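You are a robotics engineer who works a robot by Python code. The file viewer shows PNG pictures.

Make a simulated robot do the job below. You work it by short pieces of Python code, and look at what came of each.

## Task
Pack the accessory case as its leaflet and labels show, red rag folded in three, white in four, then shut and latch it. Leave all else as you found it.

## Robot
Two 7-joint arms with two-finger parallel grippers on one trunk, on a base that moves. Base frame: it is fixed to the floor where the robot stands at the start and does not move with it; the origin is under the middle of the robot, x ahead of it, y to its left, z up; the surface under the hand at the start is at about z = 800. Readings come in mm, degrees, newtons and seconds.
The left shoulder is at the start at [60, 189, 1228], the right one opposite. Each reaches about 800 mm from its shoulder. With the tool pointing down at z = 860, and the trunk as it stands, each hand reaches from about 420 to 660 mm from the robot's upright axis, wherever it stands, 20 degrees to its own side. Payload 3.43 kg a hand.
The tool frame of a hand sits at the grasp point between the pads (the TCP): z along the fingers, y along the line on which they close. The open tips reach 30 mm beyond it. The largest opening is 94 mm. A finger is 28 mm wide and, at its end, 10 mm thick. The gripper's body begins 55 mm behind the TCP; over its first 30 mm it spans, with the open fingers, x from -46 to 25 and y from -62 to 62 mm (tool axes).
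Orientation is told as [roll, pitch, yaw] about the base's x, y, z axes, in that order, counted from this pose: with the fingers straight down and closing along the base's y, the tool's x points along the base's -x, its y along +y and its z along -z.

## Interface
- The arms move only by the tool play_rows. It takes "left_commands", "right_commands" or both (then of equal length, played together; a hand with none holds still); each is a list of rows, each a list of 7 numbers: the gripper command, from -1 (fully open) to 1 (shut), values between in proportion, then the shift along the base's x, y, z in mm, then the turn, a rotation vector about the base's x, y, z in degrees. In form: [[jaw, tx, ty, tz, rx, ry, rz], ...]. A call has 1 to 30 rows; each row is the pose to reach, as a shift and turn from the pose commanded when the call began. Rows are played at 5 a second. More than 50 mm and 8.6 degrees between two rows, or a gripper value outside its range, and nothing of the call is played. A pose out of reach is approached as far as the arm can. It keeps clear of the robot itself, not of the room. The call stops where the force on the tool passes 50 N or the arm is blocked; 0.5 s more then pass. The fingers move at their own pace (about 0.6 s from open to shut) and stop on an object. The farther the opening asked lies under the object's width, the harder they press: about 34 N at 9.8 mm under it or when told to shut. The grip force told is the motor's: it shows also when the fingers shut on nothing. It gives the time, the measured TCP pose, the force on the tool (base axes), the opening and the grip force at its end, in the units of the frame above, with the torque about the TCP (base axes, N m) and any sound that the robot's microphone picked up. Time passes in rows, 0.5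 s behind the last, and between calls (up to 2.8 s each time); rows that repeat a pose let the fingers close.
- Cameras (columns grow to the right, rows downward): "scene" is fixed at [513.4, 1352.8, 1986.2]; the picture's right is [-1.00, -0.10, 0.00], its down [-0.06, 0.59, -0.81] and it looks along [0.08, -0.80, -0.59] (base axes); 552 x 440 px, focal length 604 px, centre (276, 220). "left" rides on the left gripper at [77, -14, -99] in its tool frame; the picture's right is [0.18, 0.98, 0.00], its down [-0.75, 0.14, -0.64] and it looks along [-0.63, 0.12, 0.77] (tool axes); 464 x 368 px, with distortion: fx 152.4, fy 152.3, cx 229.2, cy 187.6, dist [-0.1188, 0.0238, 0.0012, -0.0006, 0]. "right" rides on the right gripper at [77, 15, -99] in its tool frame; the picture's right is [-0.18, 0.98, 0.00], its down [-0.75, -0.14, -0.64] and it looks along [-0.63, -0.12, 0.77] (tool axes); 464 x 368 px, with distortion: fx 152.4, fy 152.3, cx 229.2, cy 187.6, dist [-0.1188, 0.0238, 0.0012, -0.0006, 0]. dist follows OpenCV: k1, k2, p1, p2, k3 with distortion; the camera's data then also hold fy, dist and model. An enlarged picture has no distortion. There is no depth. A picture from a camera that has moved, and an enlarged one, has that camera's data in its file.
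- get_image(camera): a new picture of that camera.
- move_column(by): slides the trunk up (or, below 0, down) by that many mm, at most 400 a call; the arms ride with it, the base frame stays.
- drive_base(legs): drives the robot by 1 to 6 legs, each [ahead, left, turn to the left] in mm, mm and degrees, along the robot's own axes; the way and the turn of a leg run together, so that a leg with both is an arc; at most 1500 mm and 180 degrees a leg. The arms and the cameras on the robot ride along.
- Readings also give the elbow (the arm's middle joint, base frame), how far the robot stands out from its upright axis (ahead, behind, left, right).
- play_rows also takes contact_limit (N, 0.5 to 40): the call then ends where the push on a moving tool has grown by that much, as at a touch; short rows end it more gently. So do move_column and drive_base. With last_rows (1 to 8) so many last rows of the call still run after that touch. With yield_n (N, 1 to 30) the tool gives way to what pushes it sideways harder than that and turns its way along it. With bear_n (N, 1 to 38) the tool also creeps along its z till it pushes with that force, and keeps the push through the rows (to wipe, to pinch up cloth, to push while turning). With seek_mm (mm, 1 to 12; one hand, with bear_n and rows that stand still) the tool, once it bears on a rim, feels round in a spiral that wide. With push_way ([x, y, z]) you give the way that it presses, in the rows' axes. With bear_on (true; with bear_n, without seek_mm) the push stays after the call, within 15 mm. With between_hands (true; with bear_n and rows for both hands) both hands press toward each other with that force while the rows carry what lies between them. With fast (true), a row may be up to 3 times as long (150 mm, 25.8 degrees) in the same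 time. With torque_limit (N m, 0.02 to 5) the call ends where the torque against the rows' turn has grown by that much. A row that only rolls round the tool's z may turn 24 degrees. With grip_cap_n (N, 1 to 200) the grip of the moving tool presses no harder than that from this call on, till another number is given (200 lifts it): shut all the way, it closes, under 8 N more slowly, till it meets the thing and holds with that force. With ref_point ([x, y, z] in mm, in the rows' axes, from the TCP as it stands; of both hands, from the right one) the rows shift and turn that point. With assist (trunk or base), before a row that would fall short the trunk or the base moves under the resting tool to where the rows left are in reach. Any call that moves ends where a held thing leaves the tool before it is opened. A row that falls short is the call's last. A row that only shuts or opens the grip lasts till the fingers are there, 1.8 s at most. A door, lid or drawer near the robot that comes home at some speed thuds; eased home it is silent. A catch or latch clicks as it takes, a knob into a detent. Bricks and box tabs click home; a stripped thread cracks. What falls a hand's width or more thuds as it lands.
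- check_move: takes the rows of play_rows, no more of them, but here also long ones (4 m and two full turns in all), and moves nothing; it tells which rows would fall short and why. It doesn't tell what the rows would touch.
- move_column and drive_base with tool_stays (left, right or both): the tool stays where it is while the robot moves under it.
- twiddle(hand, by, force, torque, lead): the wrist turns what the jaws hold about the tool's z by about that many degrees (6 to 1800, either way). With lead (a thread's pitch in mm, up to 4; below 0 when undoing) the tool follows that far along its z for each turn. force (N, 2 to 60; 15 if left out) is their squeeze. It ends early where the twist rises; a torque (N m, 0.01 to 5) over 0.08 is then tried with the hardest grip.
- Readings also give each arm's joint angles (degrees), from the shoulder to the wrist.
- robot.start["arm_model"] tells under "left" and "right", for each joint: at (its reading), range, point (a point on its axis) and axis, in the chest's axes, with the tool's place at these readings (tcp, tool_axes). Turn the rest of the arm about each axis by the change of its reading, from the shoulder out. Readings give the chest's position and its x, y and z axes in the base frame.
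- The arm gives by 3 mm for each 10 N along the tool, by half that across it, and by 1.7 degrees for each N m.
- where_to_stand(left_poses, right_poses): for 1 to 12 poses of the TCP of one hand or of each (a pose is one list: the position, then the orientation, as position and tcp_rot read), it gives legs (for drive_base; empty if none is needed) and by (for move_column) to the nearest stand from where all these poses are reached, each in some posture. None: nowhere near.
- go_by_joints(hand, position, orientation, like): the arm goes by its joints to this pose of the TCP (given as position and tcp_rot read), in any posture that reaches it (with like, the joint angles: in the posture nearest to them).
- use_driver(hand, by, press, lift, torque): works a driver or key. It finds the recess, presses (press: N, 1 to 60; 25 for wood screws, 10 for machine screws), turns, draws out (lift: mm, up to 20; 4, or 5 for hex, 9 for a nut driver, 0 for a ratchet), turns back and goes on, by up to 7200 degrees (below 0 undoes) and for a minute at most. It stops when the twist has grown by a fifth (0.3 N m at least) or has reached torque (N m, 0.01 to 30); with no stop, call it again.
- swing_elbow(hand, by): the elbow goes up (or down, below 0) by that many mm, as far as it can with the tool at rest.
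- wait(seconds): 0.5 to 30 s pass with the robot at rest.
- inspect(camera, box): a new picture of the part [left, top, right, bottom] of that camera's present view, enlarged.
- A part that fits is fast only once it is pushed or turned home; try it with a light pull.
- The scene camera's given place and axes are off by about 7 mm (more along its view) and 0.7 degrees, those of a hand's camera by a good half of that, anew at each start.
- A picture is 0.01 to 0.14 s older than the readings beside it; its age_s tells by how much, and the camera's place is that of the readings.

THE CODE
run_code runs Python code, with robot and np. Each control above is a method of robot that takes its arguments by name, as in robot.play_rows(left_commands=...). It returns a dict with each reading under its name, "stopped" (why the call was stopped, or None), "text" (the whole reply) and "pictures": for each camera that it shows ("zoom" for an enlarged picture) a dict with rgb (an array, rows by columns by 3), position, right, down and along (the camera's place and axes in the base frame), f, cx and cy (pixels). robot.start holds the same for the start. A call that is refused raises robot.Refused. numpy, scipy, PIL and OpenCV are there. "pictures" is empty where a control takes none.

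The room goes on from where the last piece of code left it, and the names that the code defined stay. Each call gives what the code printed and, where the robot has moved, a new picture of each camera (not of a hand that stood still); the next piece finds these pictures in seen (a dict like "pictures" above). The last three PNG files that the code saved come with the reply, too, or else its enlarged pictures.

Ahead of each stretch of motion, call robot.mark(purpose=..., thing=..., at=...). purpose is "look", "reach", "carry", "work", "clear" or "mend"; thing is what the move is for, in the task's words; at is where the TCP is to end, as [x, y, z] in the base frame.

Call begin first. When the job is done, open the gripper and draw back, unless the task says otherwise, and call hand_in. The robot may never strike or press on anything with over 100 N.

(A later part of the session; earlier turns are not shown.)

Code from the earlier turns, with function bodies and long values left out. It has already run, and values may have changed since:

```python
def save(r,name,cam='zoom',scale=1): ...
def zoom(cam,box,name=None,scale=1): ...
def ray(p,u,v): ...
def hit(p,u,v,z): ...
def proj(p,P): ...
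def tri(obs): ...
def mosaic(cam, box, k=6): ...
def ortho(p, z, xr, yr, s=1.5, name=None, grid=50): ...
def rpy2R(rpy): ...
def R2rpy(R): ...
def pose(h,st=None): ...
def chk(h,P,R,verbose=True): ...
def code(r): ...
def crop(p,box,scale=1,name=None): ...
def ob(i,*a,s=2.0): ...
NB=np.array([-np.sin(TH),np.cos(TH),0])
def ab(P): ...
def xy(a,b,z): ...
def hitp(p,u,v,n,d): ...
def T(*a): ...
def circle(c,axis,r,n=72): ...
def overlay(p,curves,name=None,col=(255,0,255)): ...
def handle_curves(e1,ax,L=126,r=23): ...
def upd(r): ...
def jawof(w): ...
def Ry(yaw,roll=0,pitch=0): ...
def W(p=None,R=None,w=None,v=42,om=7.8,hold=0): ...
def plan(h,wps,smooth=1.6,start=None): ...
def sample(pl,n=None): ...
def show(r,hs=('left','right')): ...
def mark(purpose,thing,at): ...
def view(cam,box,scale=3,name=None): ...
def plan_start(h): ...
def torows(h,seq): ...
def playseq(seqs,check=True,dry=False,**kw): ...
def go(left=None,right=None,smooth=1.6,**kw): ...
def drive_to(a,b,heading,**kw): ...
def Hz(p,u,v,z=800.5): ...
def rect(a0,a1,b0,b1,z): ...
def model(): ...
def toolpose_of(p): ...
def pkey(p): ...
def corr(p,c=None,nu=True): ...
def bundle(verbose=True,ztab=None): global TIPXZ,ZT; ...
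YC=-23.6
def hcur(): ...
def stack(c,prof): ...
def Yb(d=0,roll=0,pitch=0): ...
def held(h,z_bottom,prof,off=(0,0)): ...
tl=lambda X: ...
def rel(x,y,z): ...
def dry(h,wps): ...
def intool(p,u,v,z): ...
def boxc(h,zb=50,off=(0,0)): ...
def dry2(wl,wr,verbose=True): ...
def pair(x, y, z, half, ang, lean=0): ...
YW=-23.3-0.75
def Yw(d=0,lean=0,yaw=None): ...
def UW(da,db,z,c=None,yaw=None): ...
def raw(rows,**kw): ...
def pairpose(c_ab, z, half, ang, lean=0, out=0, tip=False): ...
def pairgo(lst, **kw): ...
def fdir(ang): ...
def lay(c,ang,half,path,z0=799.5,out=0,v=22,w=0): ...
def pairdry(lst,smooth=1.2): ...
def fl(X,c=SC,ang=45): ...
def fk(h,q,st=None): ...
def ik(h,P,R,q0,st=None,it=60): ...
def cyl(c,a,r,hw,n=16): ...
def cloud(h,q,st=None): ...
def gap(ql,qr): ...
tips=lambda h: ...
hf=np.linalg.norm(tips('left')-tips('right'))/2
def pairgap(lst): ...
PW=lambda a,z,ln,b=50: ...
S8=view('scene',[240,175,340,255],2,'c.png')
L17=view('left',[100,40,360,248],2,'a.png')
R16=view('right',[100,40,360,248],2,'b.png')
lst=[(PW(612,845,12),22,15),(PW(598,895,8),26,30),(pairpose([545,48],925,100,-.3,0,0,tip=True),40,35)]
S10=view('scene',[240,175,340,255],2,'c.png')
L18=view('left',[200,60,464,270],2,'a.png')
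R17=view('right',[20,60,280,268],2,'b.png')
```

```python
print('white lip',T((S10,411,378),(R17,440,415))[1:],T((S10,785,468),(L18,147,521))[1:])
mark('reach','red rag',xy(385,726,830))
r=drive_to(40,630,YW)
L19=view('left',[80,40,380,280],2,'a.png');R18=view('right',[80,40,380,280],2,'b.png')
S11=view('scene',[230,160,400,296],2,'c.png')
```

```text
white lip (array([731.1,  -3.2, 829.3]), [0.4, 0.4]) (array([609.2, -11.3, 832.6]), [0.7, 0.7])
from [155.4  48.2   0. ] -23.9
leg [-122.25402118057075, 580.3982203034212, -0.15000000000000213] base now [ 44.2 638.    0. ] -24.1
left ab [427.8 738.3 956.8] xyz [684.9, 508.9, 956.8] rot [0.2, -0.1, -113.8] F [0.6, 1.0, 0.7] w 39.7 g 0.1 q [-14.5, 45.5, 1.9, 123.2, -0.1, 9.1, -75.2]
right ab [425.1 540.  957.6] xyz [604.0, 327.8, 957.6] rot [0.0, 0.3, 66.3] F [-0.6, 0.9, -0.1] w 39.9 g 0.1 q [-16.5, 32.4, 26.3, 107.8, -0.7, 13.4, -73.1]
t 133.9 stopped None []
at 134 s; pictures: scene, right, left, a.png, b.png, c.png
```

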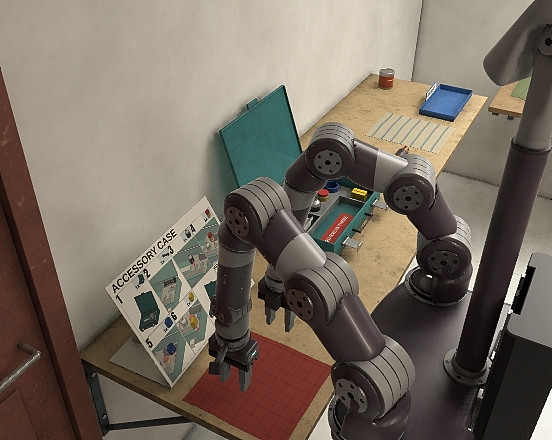

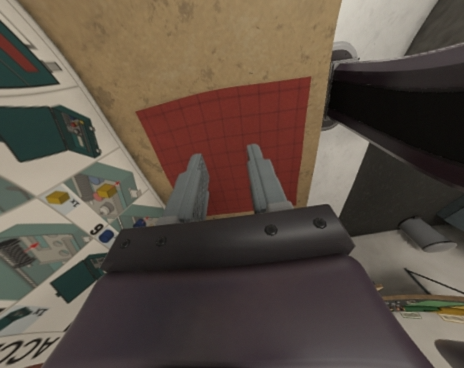

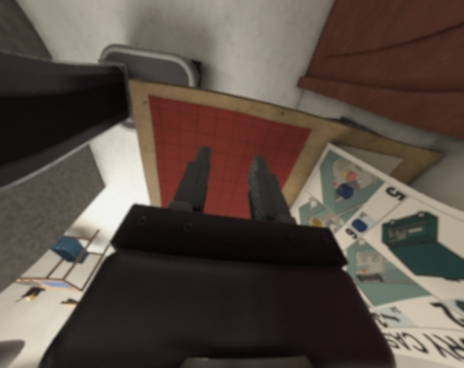

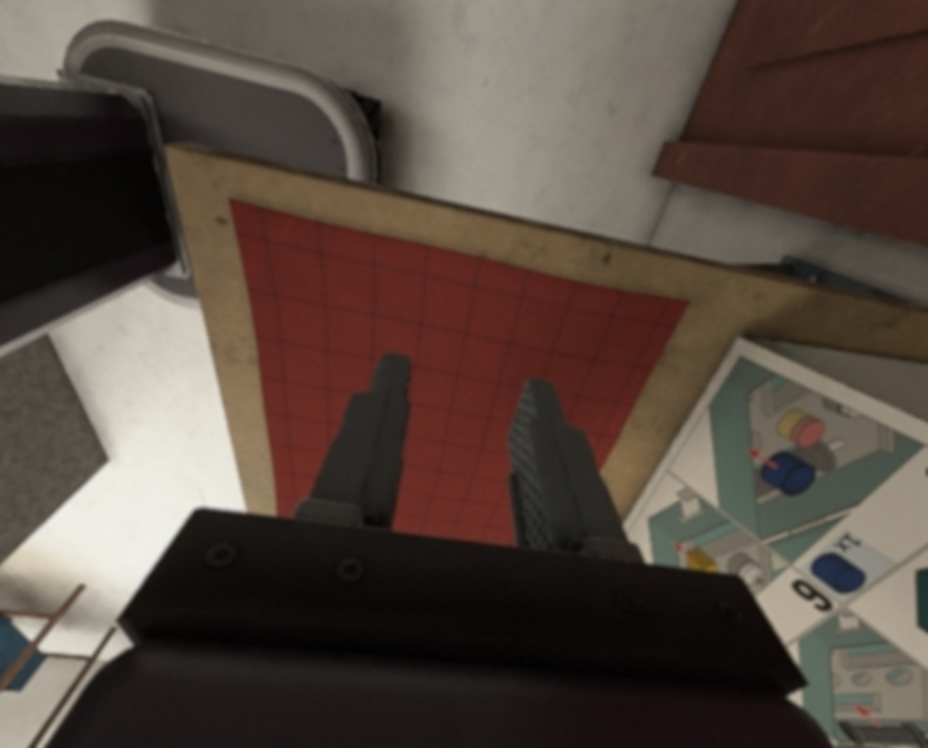

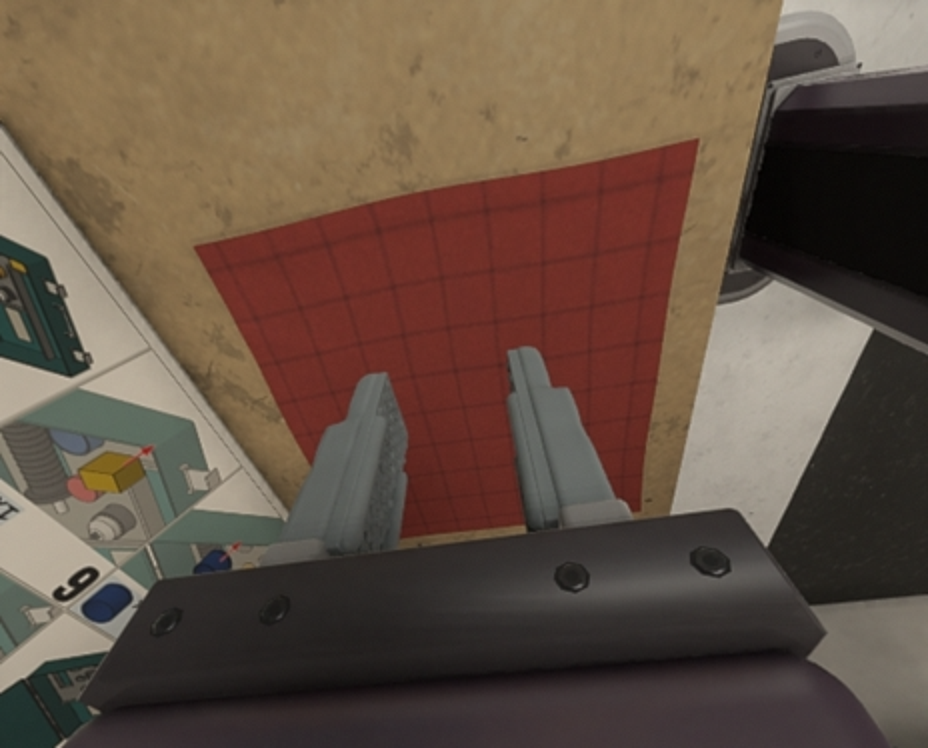

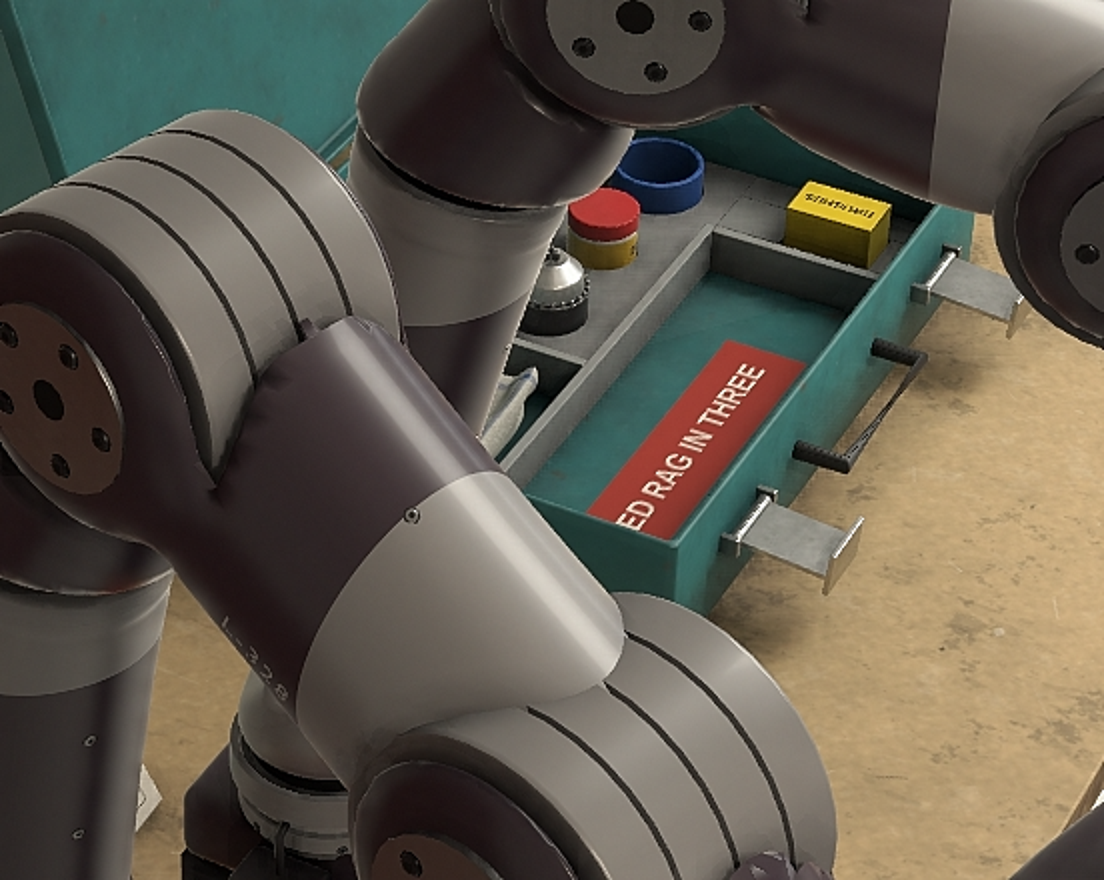

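```python
cl=[ab(Hz(L19,u,v,800.5)) for u,v in[(230,198),(690,301)]];cr=[ab(Hz(R18,u,v,800.5)) for u,v in[(699,139),(194,246)]]; print(cl,cr)
RC=np.mean(cl+cr,0)[:2]; print(RC)
C3=np.array([430.3,626.0])*.5+RC*.5-fdir(-.7)*46; print(C3)
PR=lambda c,z,ang=-.7,ln=0,half=100:pairpose(c,z,half,ang,ln,0,tip=True)
lst=[(PR(C3,850),36,40),(PR(C3,805),36,18)]
pairgap(lst+[(PR(C3,980),0,0),(PR(C3+[30,0],1058),0,0)])
r=pairgo(lst)
mark('work','red rag',PR(C3,801)[0][0])
rows=[[jawof(w),0,0,0,0,0,0] for w in(36,36,36,0)]
r=raw({'left':rows,'right':rows},bear_n=6)
L17=view('left',[60,60,400,250],2,'a.png');R16=view('right',[60,60,400,250],2,'b.png')
```

```text
[array([299.1, 764.7, 800.5]), array([567.1, 759.6, 800.5])] [array([295.8, 493.5, 800.5]), array([565.1, 488.7, 800.5])]
[431.8 626.6]
[385.  626.9]
[-18.9  55.9   7.9 121.5   1.1  -5.3 -72.3] [-16.   41.6  33.3 106.8  -2.8  -1.8 -71.1] 0 0 [(77, 'elbow', 'elbow'), (96, 'wrist', 'wrist')]
[-18.9  63.9   9.1 115.5   0.7  -8.5 -71.9] [-16.   49.5  35.4  99.8  -1.1  -4.8 -72.8] 0 0 [(68, 'elbow', 'elbow'), (97, 'wrist', 'wrist')]
[-18.9  34.5  -0.2 133.5  -0.5  12.2 -70.6] [-15.9  21.   23.  121.4   0.4  14.5 -74.4] 0 0 [(97, 'wrist', 'wrist'), (108, 'body', 'body')]
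[-17.2  27.3  -7.3 129.4  -0.2  30.7 -72.7] [-14.5  15.2  14.4 118.4   0.2  32.  -75.6] 0 0 [(98, 'wrist', 'wrist'), (108, 'body', 'body')]
left ab [388.2 725.4 834.9] xyz [643.5, 512.7, 834.9] rot [-0.1, 0.0, -113.9] F [0.5, 0.1, 0.0] w 36.5 g 0.0 q [-18.7, 63.2, 10.6, 114.8, 0.4, -8.6, -71.5]
right ab [384.7 525.5 833.2] xyz [561.2, 330.5, 833.2] rot [-0.1, -0.3, 65.9] F [0.1, -0.4, 0.4] w 35.9 g 0.0 q [-16.2, 49.1, 36.4, 99.6, -1.9, -5.6, -71.9]
t 136.4 stopped None ["left joints allow a turn about the tool's z of: [100.0, -240.0]", "right joints allow a turn about the tool's z of: [240.0, -260.0]"]
left ab [388.9 725.9 831.4] xyz [644.3, 512.9, 831.4] rot [-0.1, 0.0, -113.9] F [-0.8, -0.1, 6.7] w 5.5 g 34.2 q [-18.6, 63.8, 10.7, 114.0, 0.1, -8.7, -71.2]
right ab [383.9 527.1 830.7] xyz [561.1, 332.3, 830.7] rot [0.1, -0.3, 65.8] F [0.1, 0.4, 2.7] w 6.9 g 18.8 q [-16.1, 49.8, 36.2, 99.1, -2.9, -5.2, -70.8]
t 142.2 stopped None ["left joints allow a turn about the tool's z of: [100.0, -240.0]", "right joints allow a turn about the tool's z of: [240.0, -260.0]"]
at 142 s; pictures: scene, right, left, a.png, b.png
```

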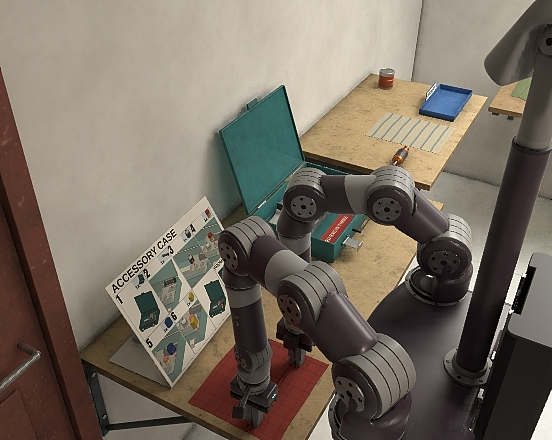

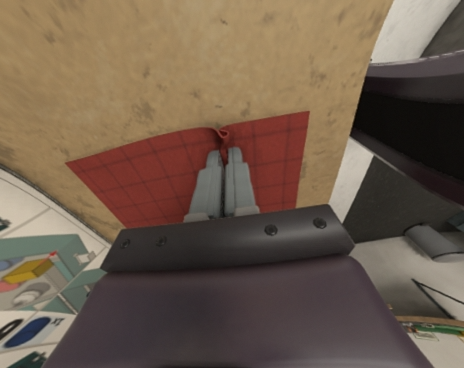

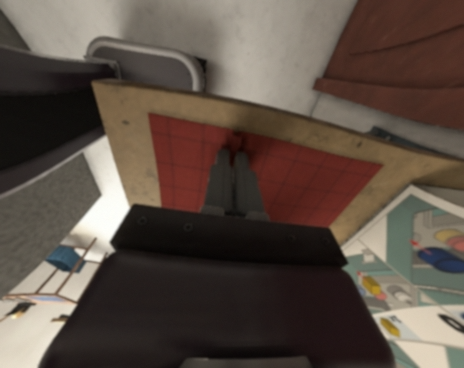

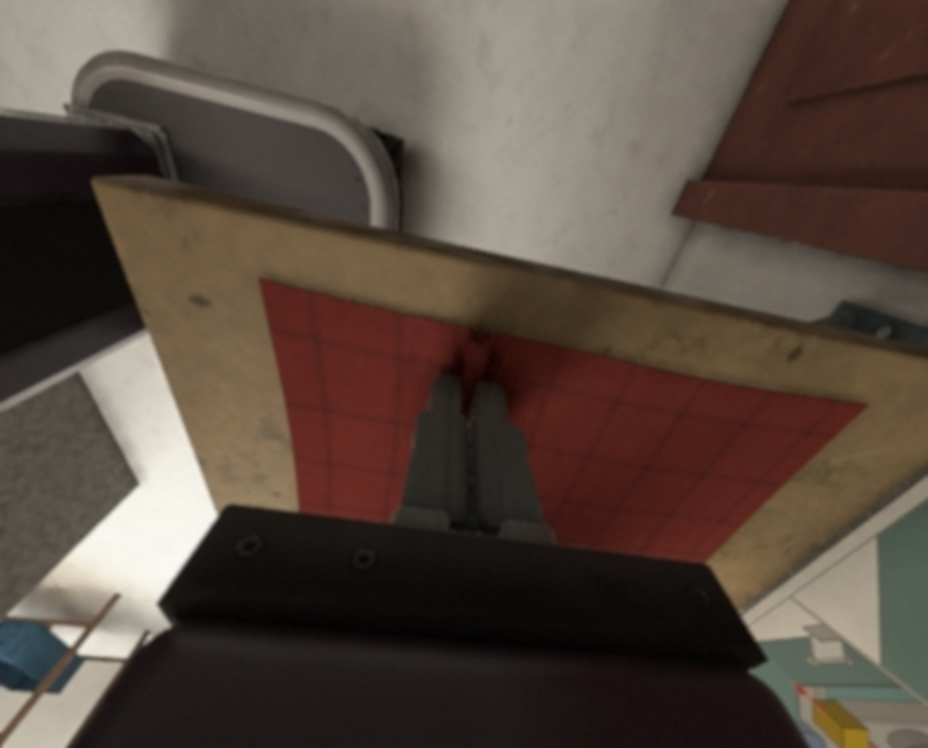

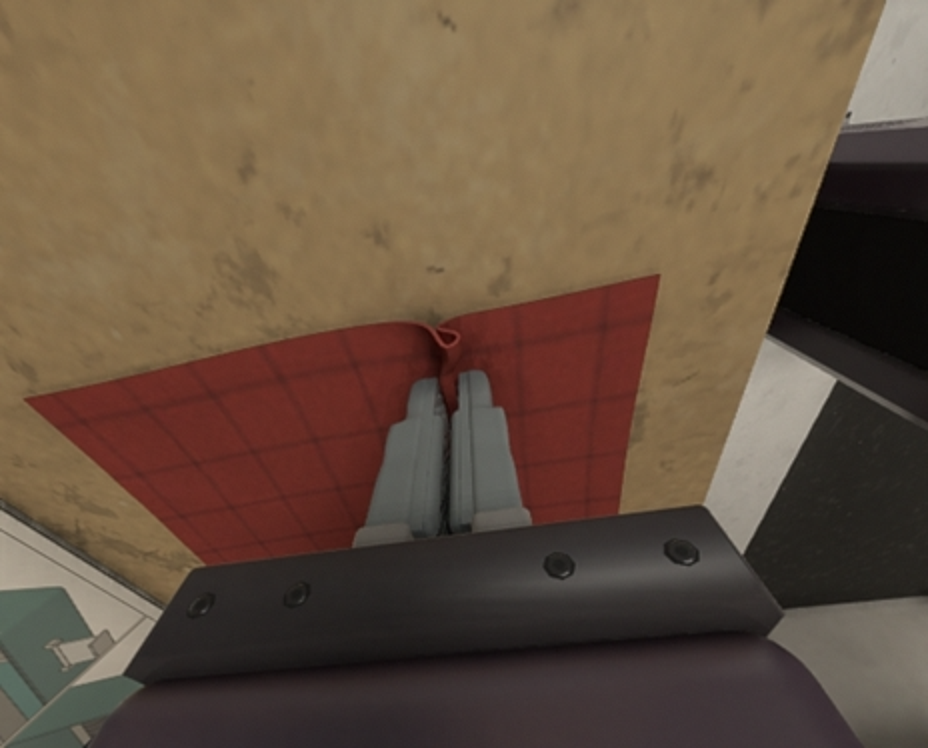

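```python
print('L',intool(L17,260,280,800.5),intool(L17,866,406,800.5),'R',intool(R16,660,274,800.5),intool(R16,24,399,800.5))
c0=(ab(tips('left'))+ab(tips('right')))[:2]/2; hf=np.linalg.norm(tips('left')-tips('right'))/2; print(c0,hf)
d=ab(tips('left'))-ab(tips('right')); ang0=np.degrees(np.arctan2(-d[0],d[1])); print(ang0)
PR=lambda c,z,ang=-.3,ln=0:pairpose(c,z,hf,ang,ln,0,tip=True)
mark('carry','red rag',PR([497,-26],819)[0][0])
lst=[(PR(c0+[10,0],975,-.7),0,30),(PR(c0+[40,0],1065),0,28)]
r=pairgo(lst)
L17=view('left',[150,60,310,208],2,'a.png');R16=view('right',[150,60,310,208],2,'b.png')
S8=view('scene',[180,220,400,420],2,'c.png')
```

```text
L [ 34.1 -74.9  32.1] [ 31.8 163.8  31.5] R [34.3 73.3 30.4] [  35.  -165.1   29.4]
[386.3 626.6] 99.34351997968002
-1.4353144596930238
left ab [ 425.5  727.  1094.1] xyz [678.4, 499.4, 1094.1] rot [-0.2, 0.0, -113.9] F [-0.6, -0.3, 0.2] w 5.4 g 33.8 q [-16.4, 26.2, -5.6, 126.6, 0.0, 32.7, -73.4]
right ab [ 426.4  526.4 1092.8] xyz [599.8, 314.8, 1092.8] rot [-0.3, -0.1, 66.8] F [1.2, 0.0, 0.2] w 6.9 g 18.2 q [-14.4, 9.7, 24.3, 109.9, -0.2, 35.6, -76.2]
t 145.0 stopped None ["left joints allow a turn about the tool's z of: [100.0, -240.0]", "right joints allow a turn about the tool's z of: [240.0, -90.0]"]
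at 146 s; pictures: scene, right, left, a.png, b.png, c.png
```

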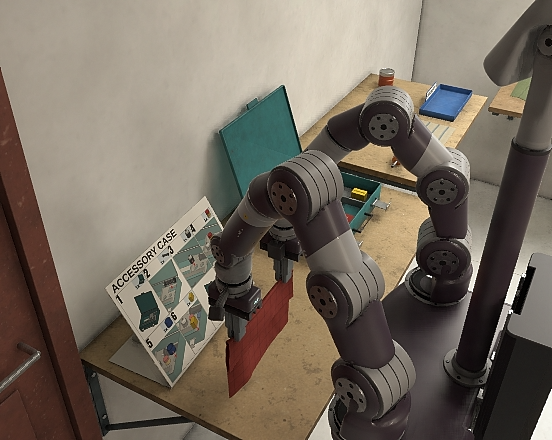

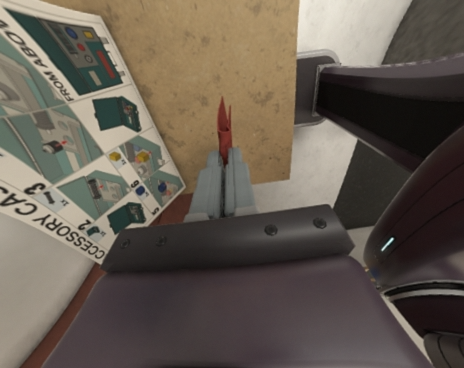

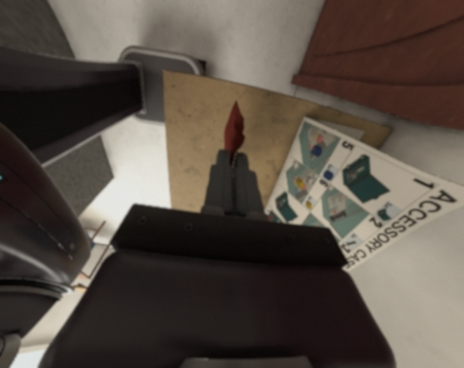

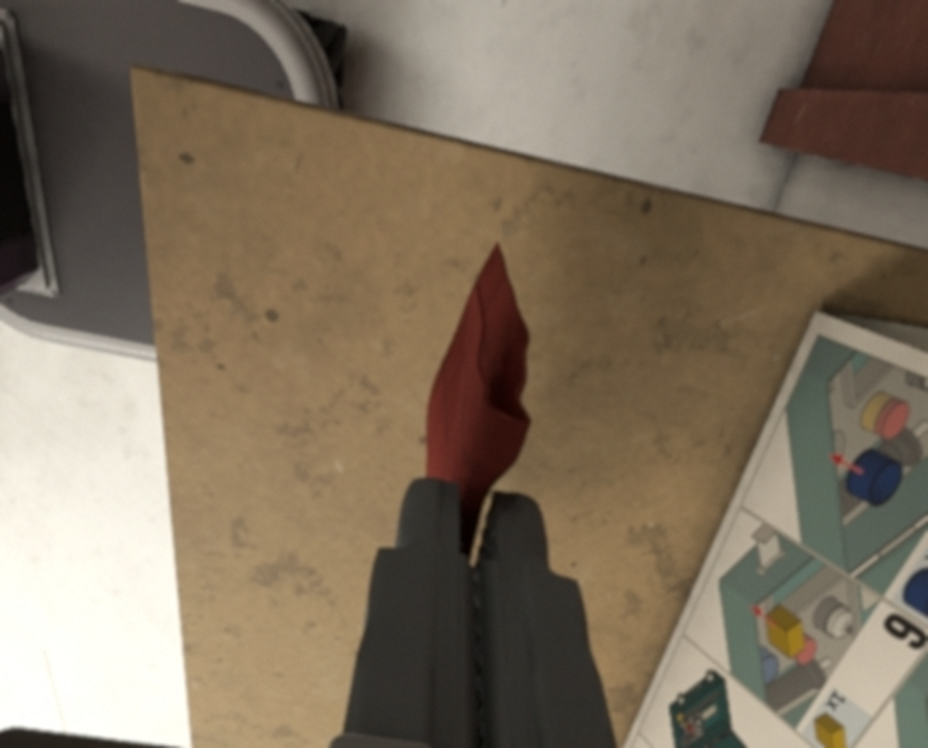

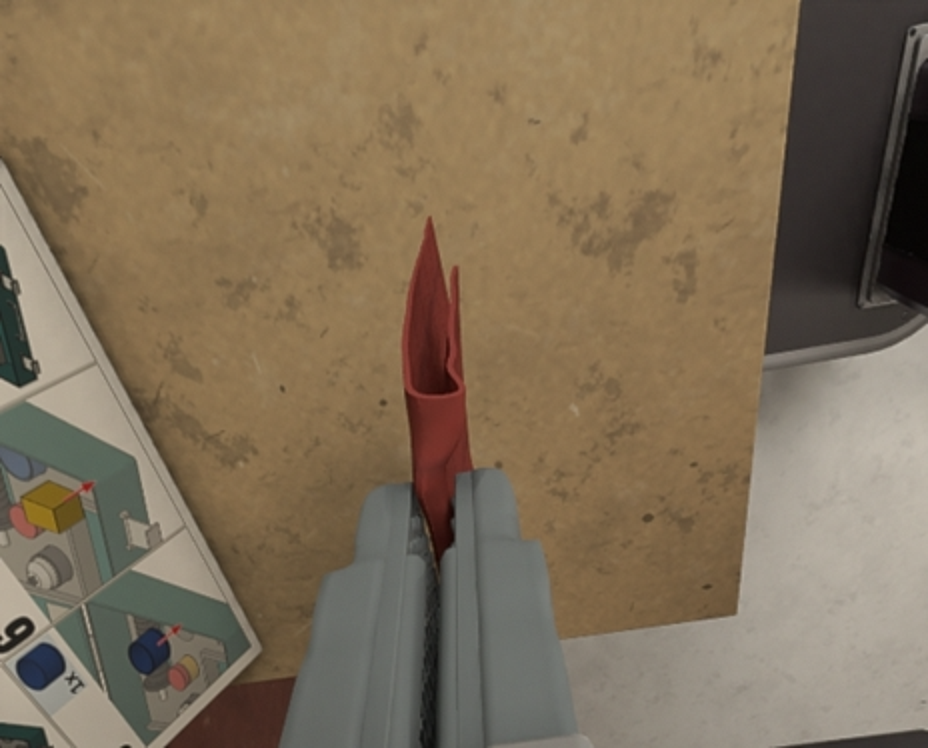

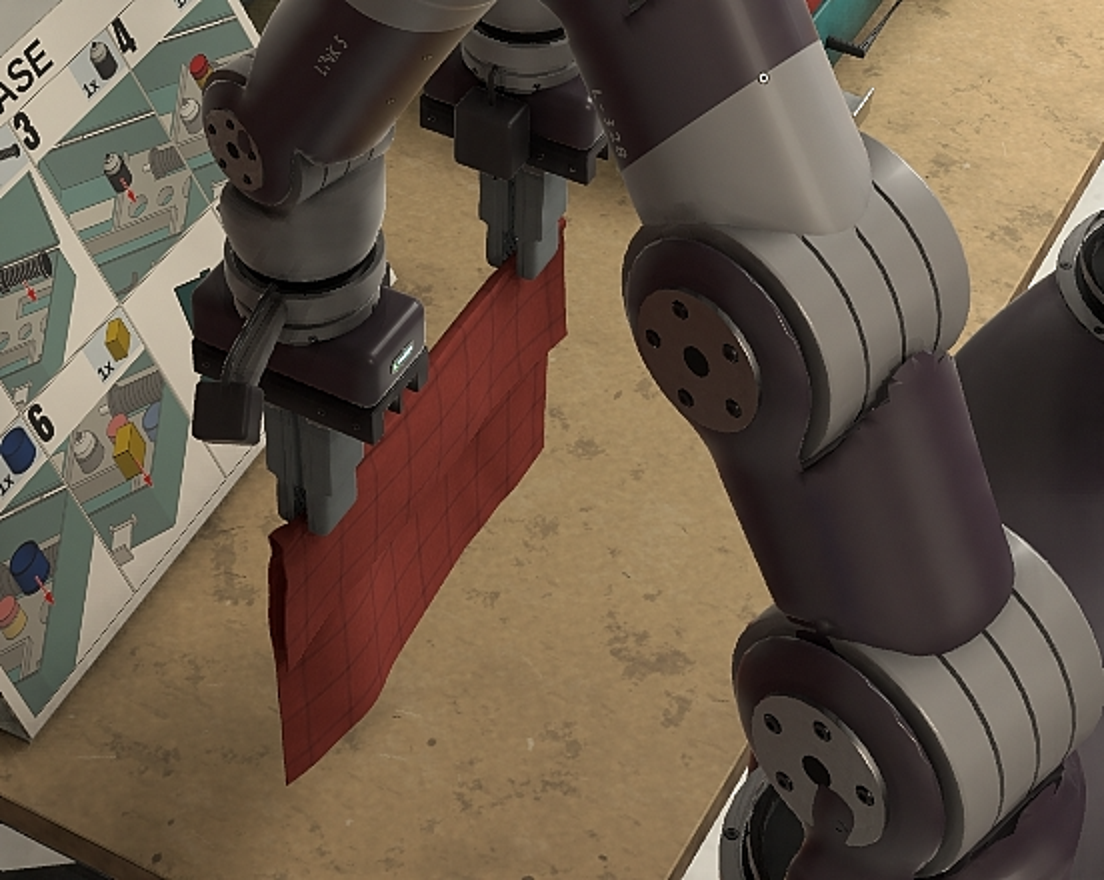

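```python
r=drive_to(118,-36,YC)
BR=-26
lst=[(PR([505,BR],1020),0,22),(PR([484,BR],982),0,14)]
r=pairgo(lst)
L17=view('left',[130,40,330,200],2,'a.png');R16=view('right',[130,40,330,200],2,'b.png')
S8=view('scene',[280,130,420,270],2,'c.png')
```

```text
from [ 44.1 638.    0. ] -24.1
leg [80.32128508714814, -673.2541858577634, 0.5] base now [115.5 -36.2   0. ] -24.3
left ab [ 500.1   54.2 1094.2] xyz [480.8, -148.0, 1094.2] rot [-0.1, 0.1, -113.8] F [0.1, 0.1, 0.4] w 5.4 g 33.7 q [-16.3, 26.2, -5.5, 126.7, 0.0, 32.6, -73.5]
right ab [ 499.8 -147.8 1092.6] xyz [400.6, -333.5, 1092.6] rot [-0.3, -0.2, 66.8] F [0.8, -0.5, 0.0] w 6.9 g 18.1 q [-14.5, 9.7, 24.3, 109.9, -0.2, 35.6, -76.1]
t 150.6 stopped None []
left ab [ 484.    75.7 1011.3] xyz [474.5, -121.9, 1011.3] rot [-0.1, 0.0, -113.7] F [0.4, 0.3, -1.0] w 5.4 g 34.1 q [-13.9, 33.9, 2.1, 128.9, -0.2, 15.2, -75.7]
right ab [ 483.4 -121.7 1012.9] xyz [395.8, -303.0, 1012.9] rot [0.0, 0.1, 66.4] F [-0.8, -0.9, -0.3] w 6.9 g 18.1 q [-19.1, 17.7, 31.6, 109.2, -0.4, 21.5, -70.8]
t 152.3 stopped None ["left joints allow a turn about the tool's z of: [90.0, -250.0]", "right joints allow a turn about the tool's z of: [240.0, -100.0]"]
at 153 s; pictures: scene, right, left, a.png, b.png, c.png
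```

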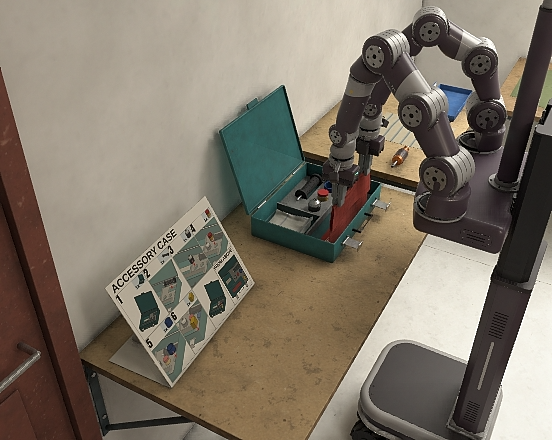

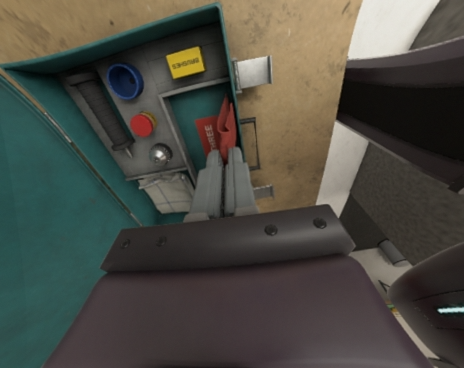

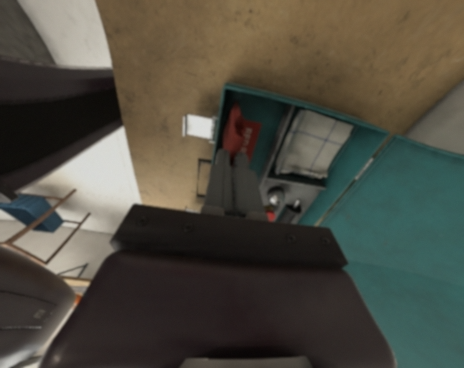

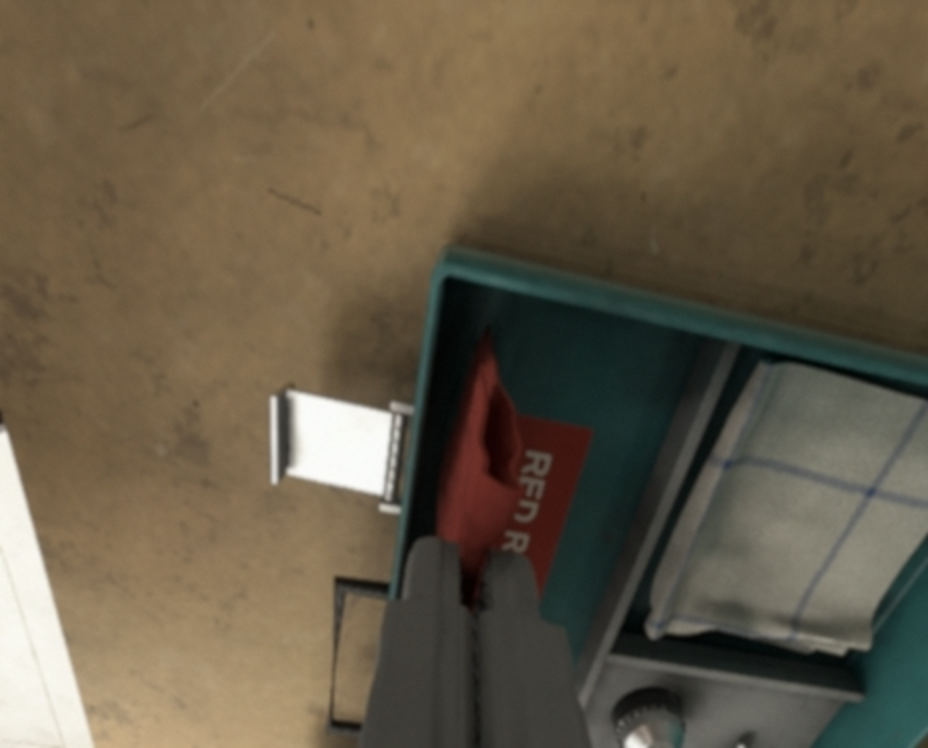

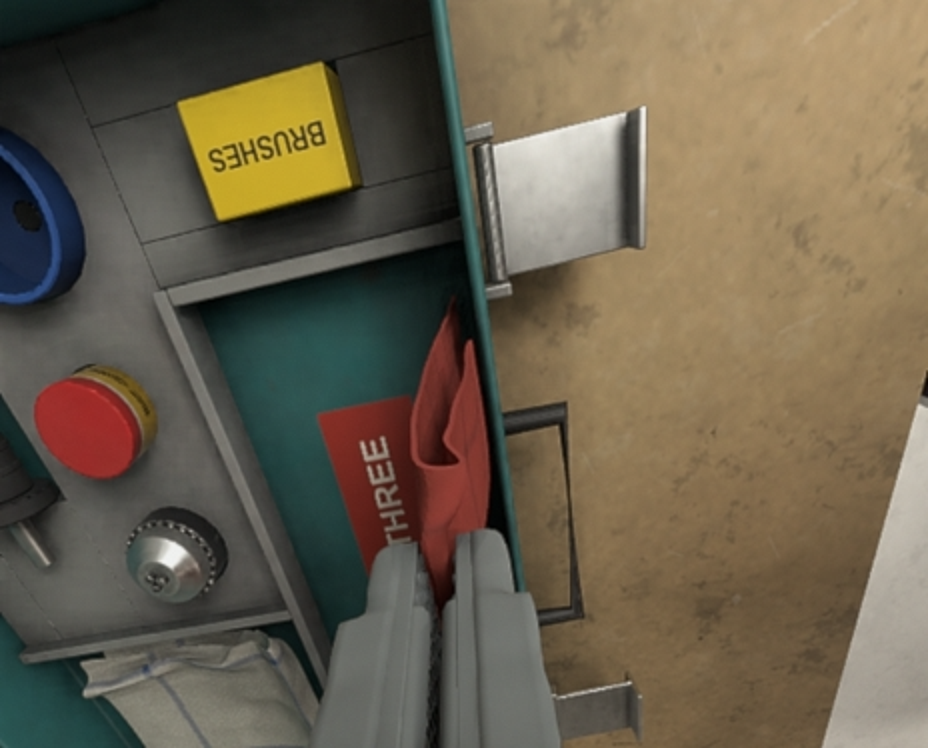

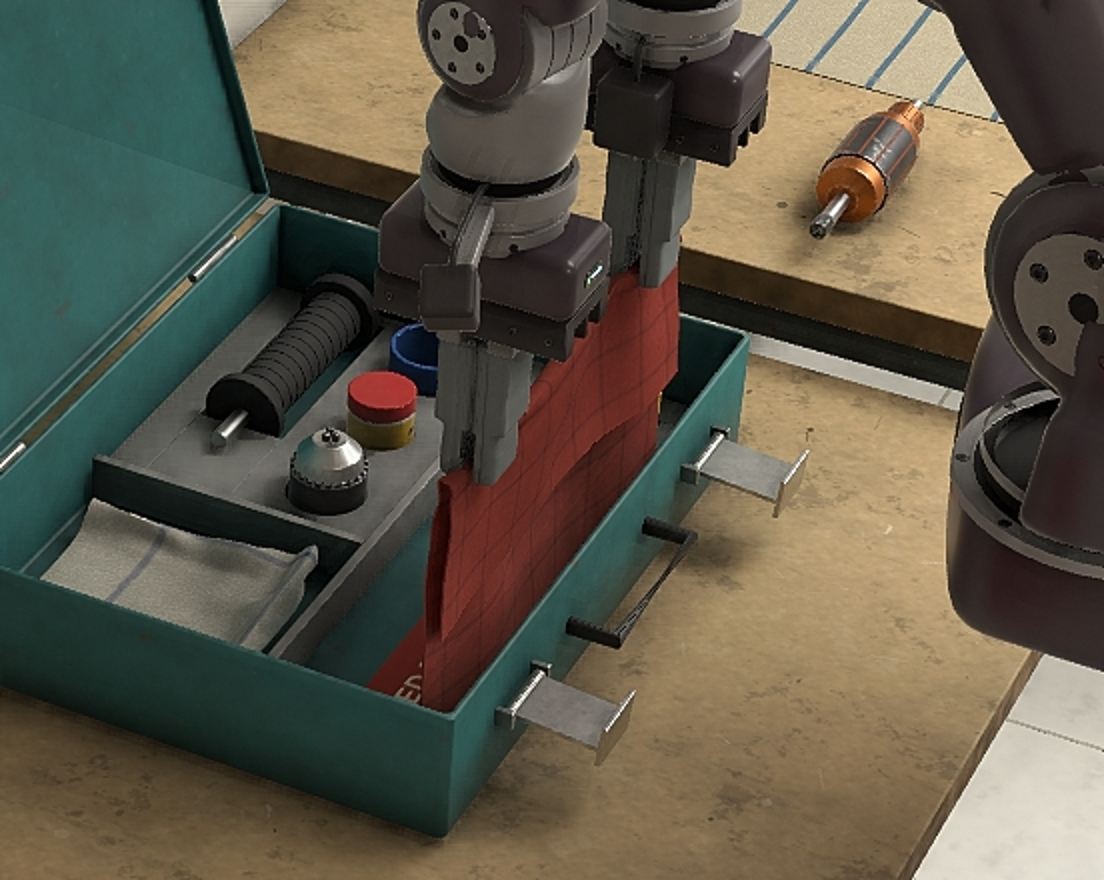

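```python
print(ab(Hz(R16,456,297,816)),ab(Hz(L17,490,328,816)))
print('compartment', [ab(Hz(R16,u,v,830.5)) for u,v in[(172,305),(461,238)]],[ab(Hz(L17,u,v,876)) for u,v in[(446,277),(900,383)]])
FZ=807.5
BR=-27
mark('work','red rag',PR([497,BR],819)[0][0])
path=[(479,166),(490,157),(512,137),(542,106),(570,76)]
r=pairgo([(PR([a,BR],FZ+h),0,16) for a,h in path],smooth=1.2)
L17=view('left',[110,40,350,232],2,'a.png');R16=view('right',[110,40,350,232],2,'b.png')
S8=view('scene',[290,165,400,253],2,'c.png')
```

```text
[ 473.4 -158.2  816. ] [488.2 107.5 816. ]
compartment [array([ 582. , -178.6,  830.5]), array([ 467.8, -177.5,  830.5])] [array([467.3, 127.6, 876. ]), array([628.7, 126. , 876. ])]
left ab [571.2  76.3 912.3] xyz [554.8, -155.9, 912.3] rot [-0.1, 0.0, -113.8] F [1.1, -0.7, -0.5] w 5.4 g 34.1 q [-10.8, 56.9, 2.2, 104.4, -0.1, 16.6, -78.9]
right ab [ 568.3 -122.8  914.9] xyz [473.4, -337.6, 914.9] rot [0.0, 0.1, 66.4] F [-0.6, -0.7, 0.4] w 6.9 g 18.7 q [-15.2, 43.4, 29.4, 85.2, -0.4, 21.9, -74.8]
t 155.8 stopped None ["left joints allow a turn about the tool's z of: [90.0, -250.0]", "right joints allow a turn about the tool's z of: [240.0, -90.0]"]
at 156 s; pictures: scene, right, left, a.png, b.png, c.png
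```

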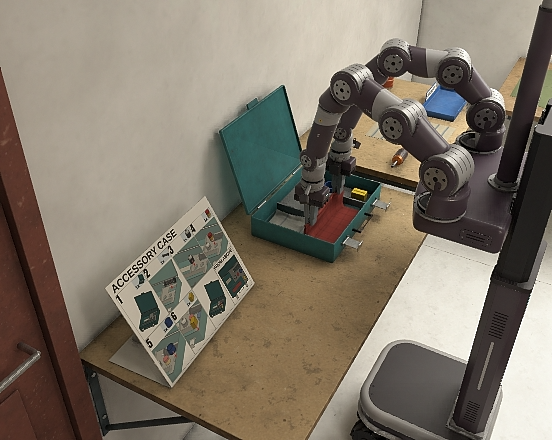

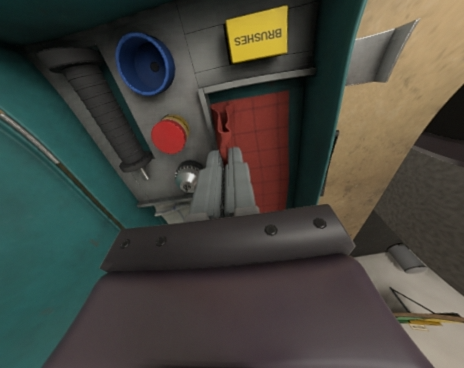

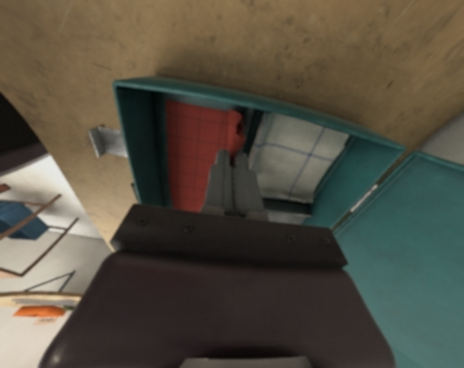

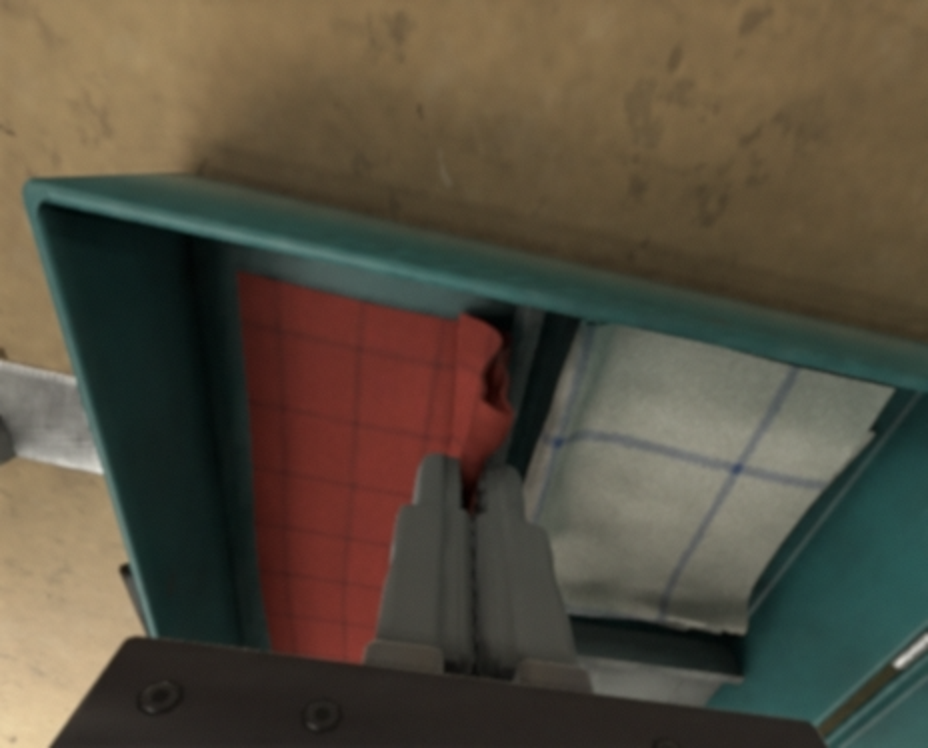

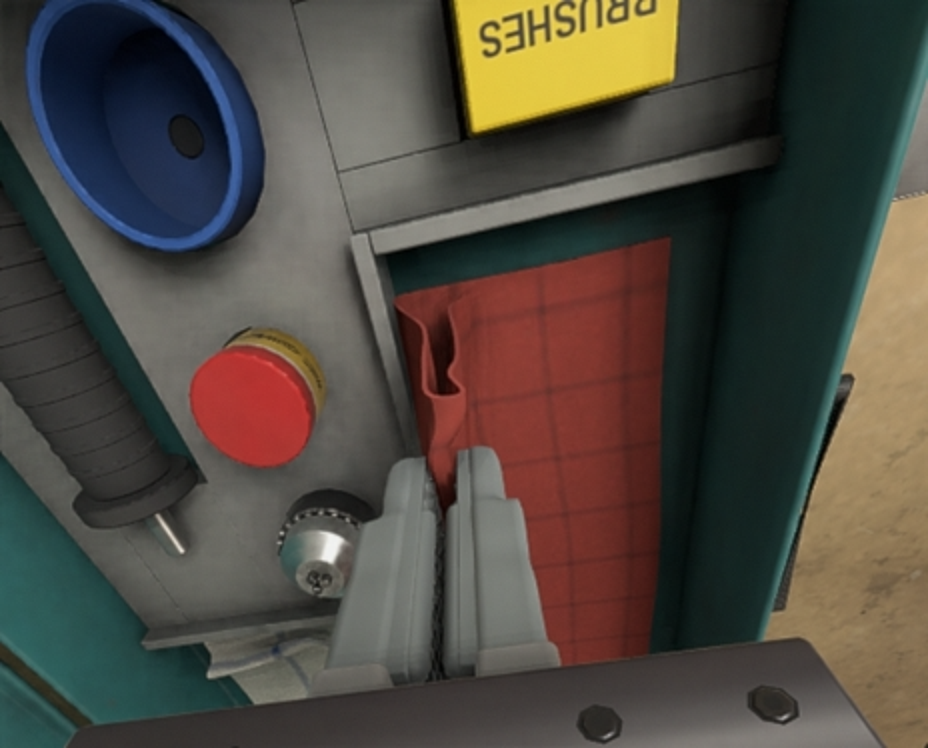

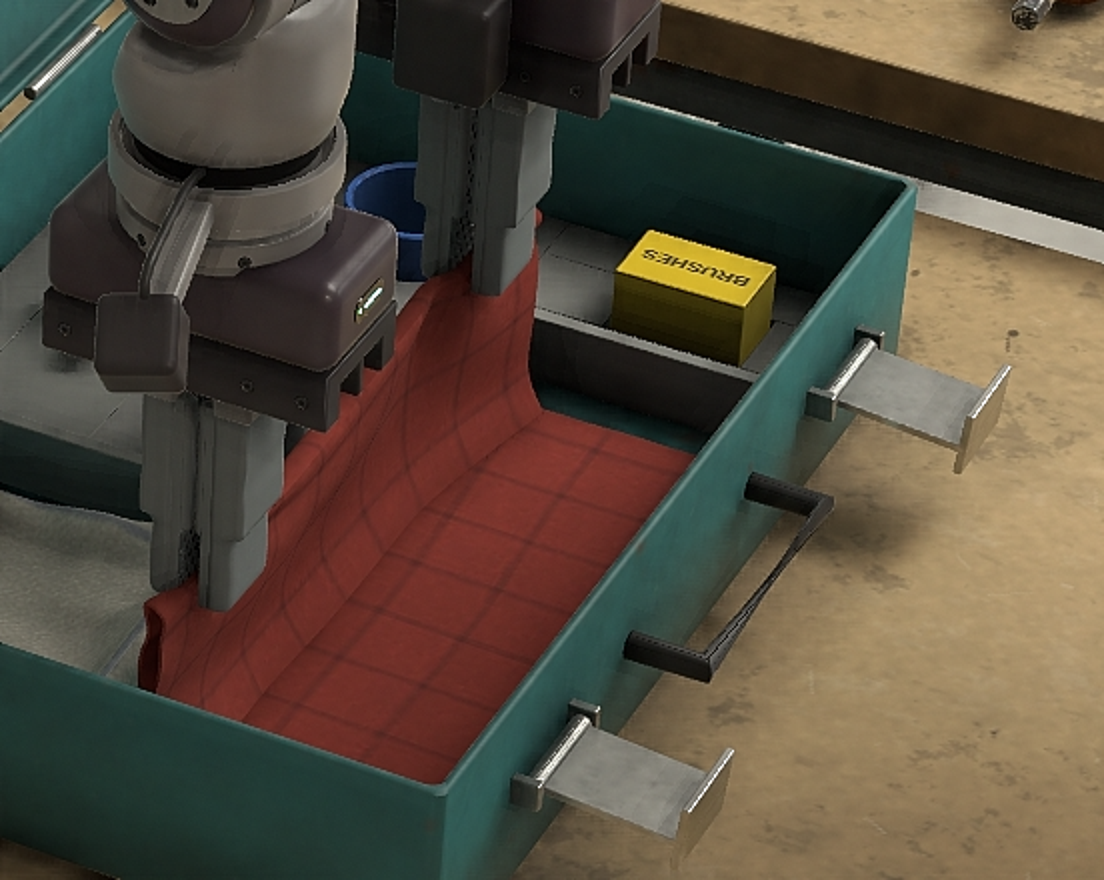

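```python
print('A edge',[ab(Hz(R16,u,v,808.5)) for u,v in[(669,238),(661,450),(651,640)]],[ab(Hz(L17,u,v,808.5)) for u,v in[(238,272),(253,480),(270,648)]])
print('C edge',T((R16,476,282),(S8,542,407))[1:],ab(Hz(L17,462,314,811)),[ab(Hz(S8,u,v,810.5)) for u,v in[(542,407),(390,548),(243,720)]])
print('back bulge',ab(Hz(R16,396,302,815)),ab(Hz(L17,508,340,818)))
for nm,o in dict(hookR1=((S8,1008,366),),).items(): pass
print('latch L',[ab(hitp(S8,u,v,NB,74)) for u,v in[(685,810),(676,868),(538,783),(675,838)]],[ab(hitp(S8,u,v,NB,39)) for u,v in[(731,749),(724,812),(580,718)]])
Z1=view('scene',[335,228,375,260],2,'a.png')
Z2=view('scene',[235,85,275,117],2,'b.png')
```

```text
A edge [array([ 487.9, -161.1,  808.5]), array([485.9, -83.6, 808.5]), array([484.3,  36.9, 808.5])] [array([484.8, 108.7, 808.5]), array([483.6,  27.3, 808.5]), array([484.8, -84.2, 808.5])]
C edge (array([ 554.4, -160.4,  808.1]), [1.3, 1.3]) [563.  110.3 811. ] [array([ 554.5, -156.9,  810.5]), array([565.3, -57. , 810.5]), array([566.8,  50.4, 810.5])]
back bulge [ 581.4 -161.3  815. ] [580.2 106.6 818. ]
latch L [array([408.9,  74. , 851.6]), array([409.8,  74. , 828.8]), array([456.6,  74. , 843.6]), array([411.1,  74. , 839.9])] [array([408.4,  39. , 851.3]), array([408.4,  39. , 826.7]), array([457.9,  39. , 844.6])]
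at 156 s; pictures: a.png, b.png
```

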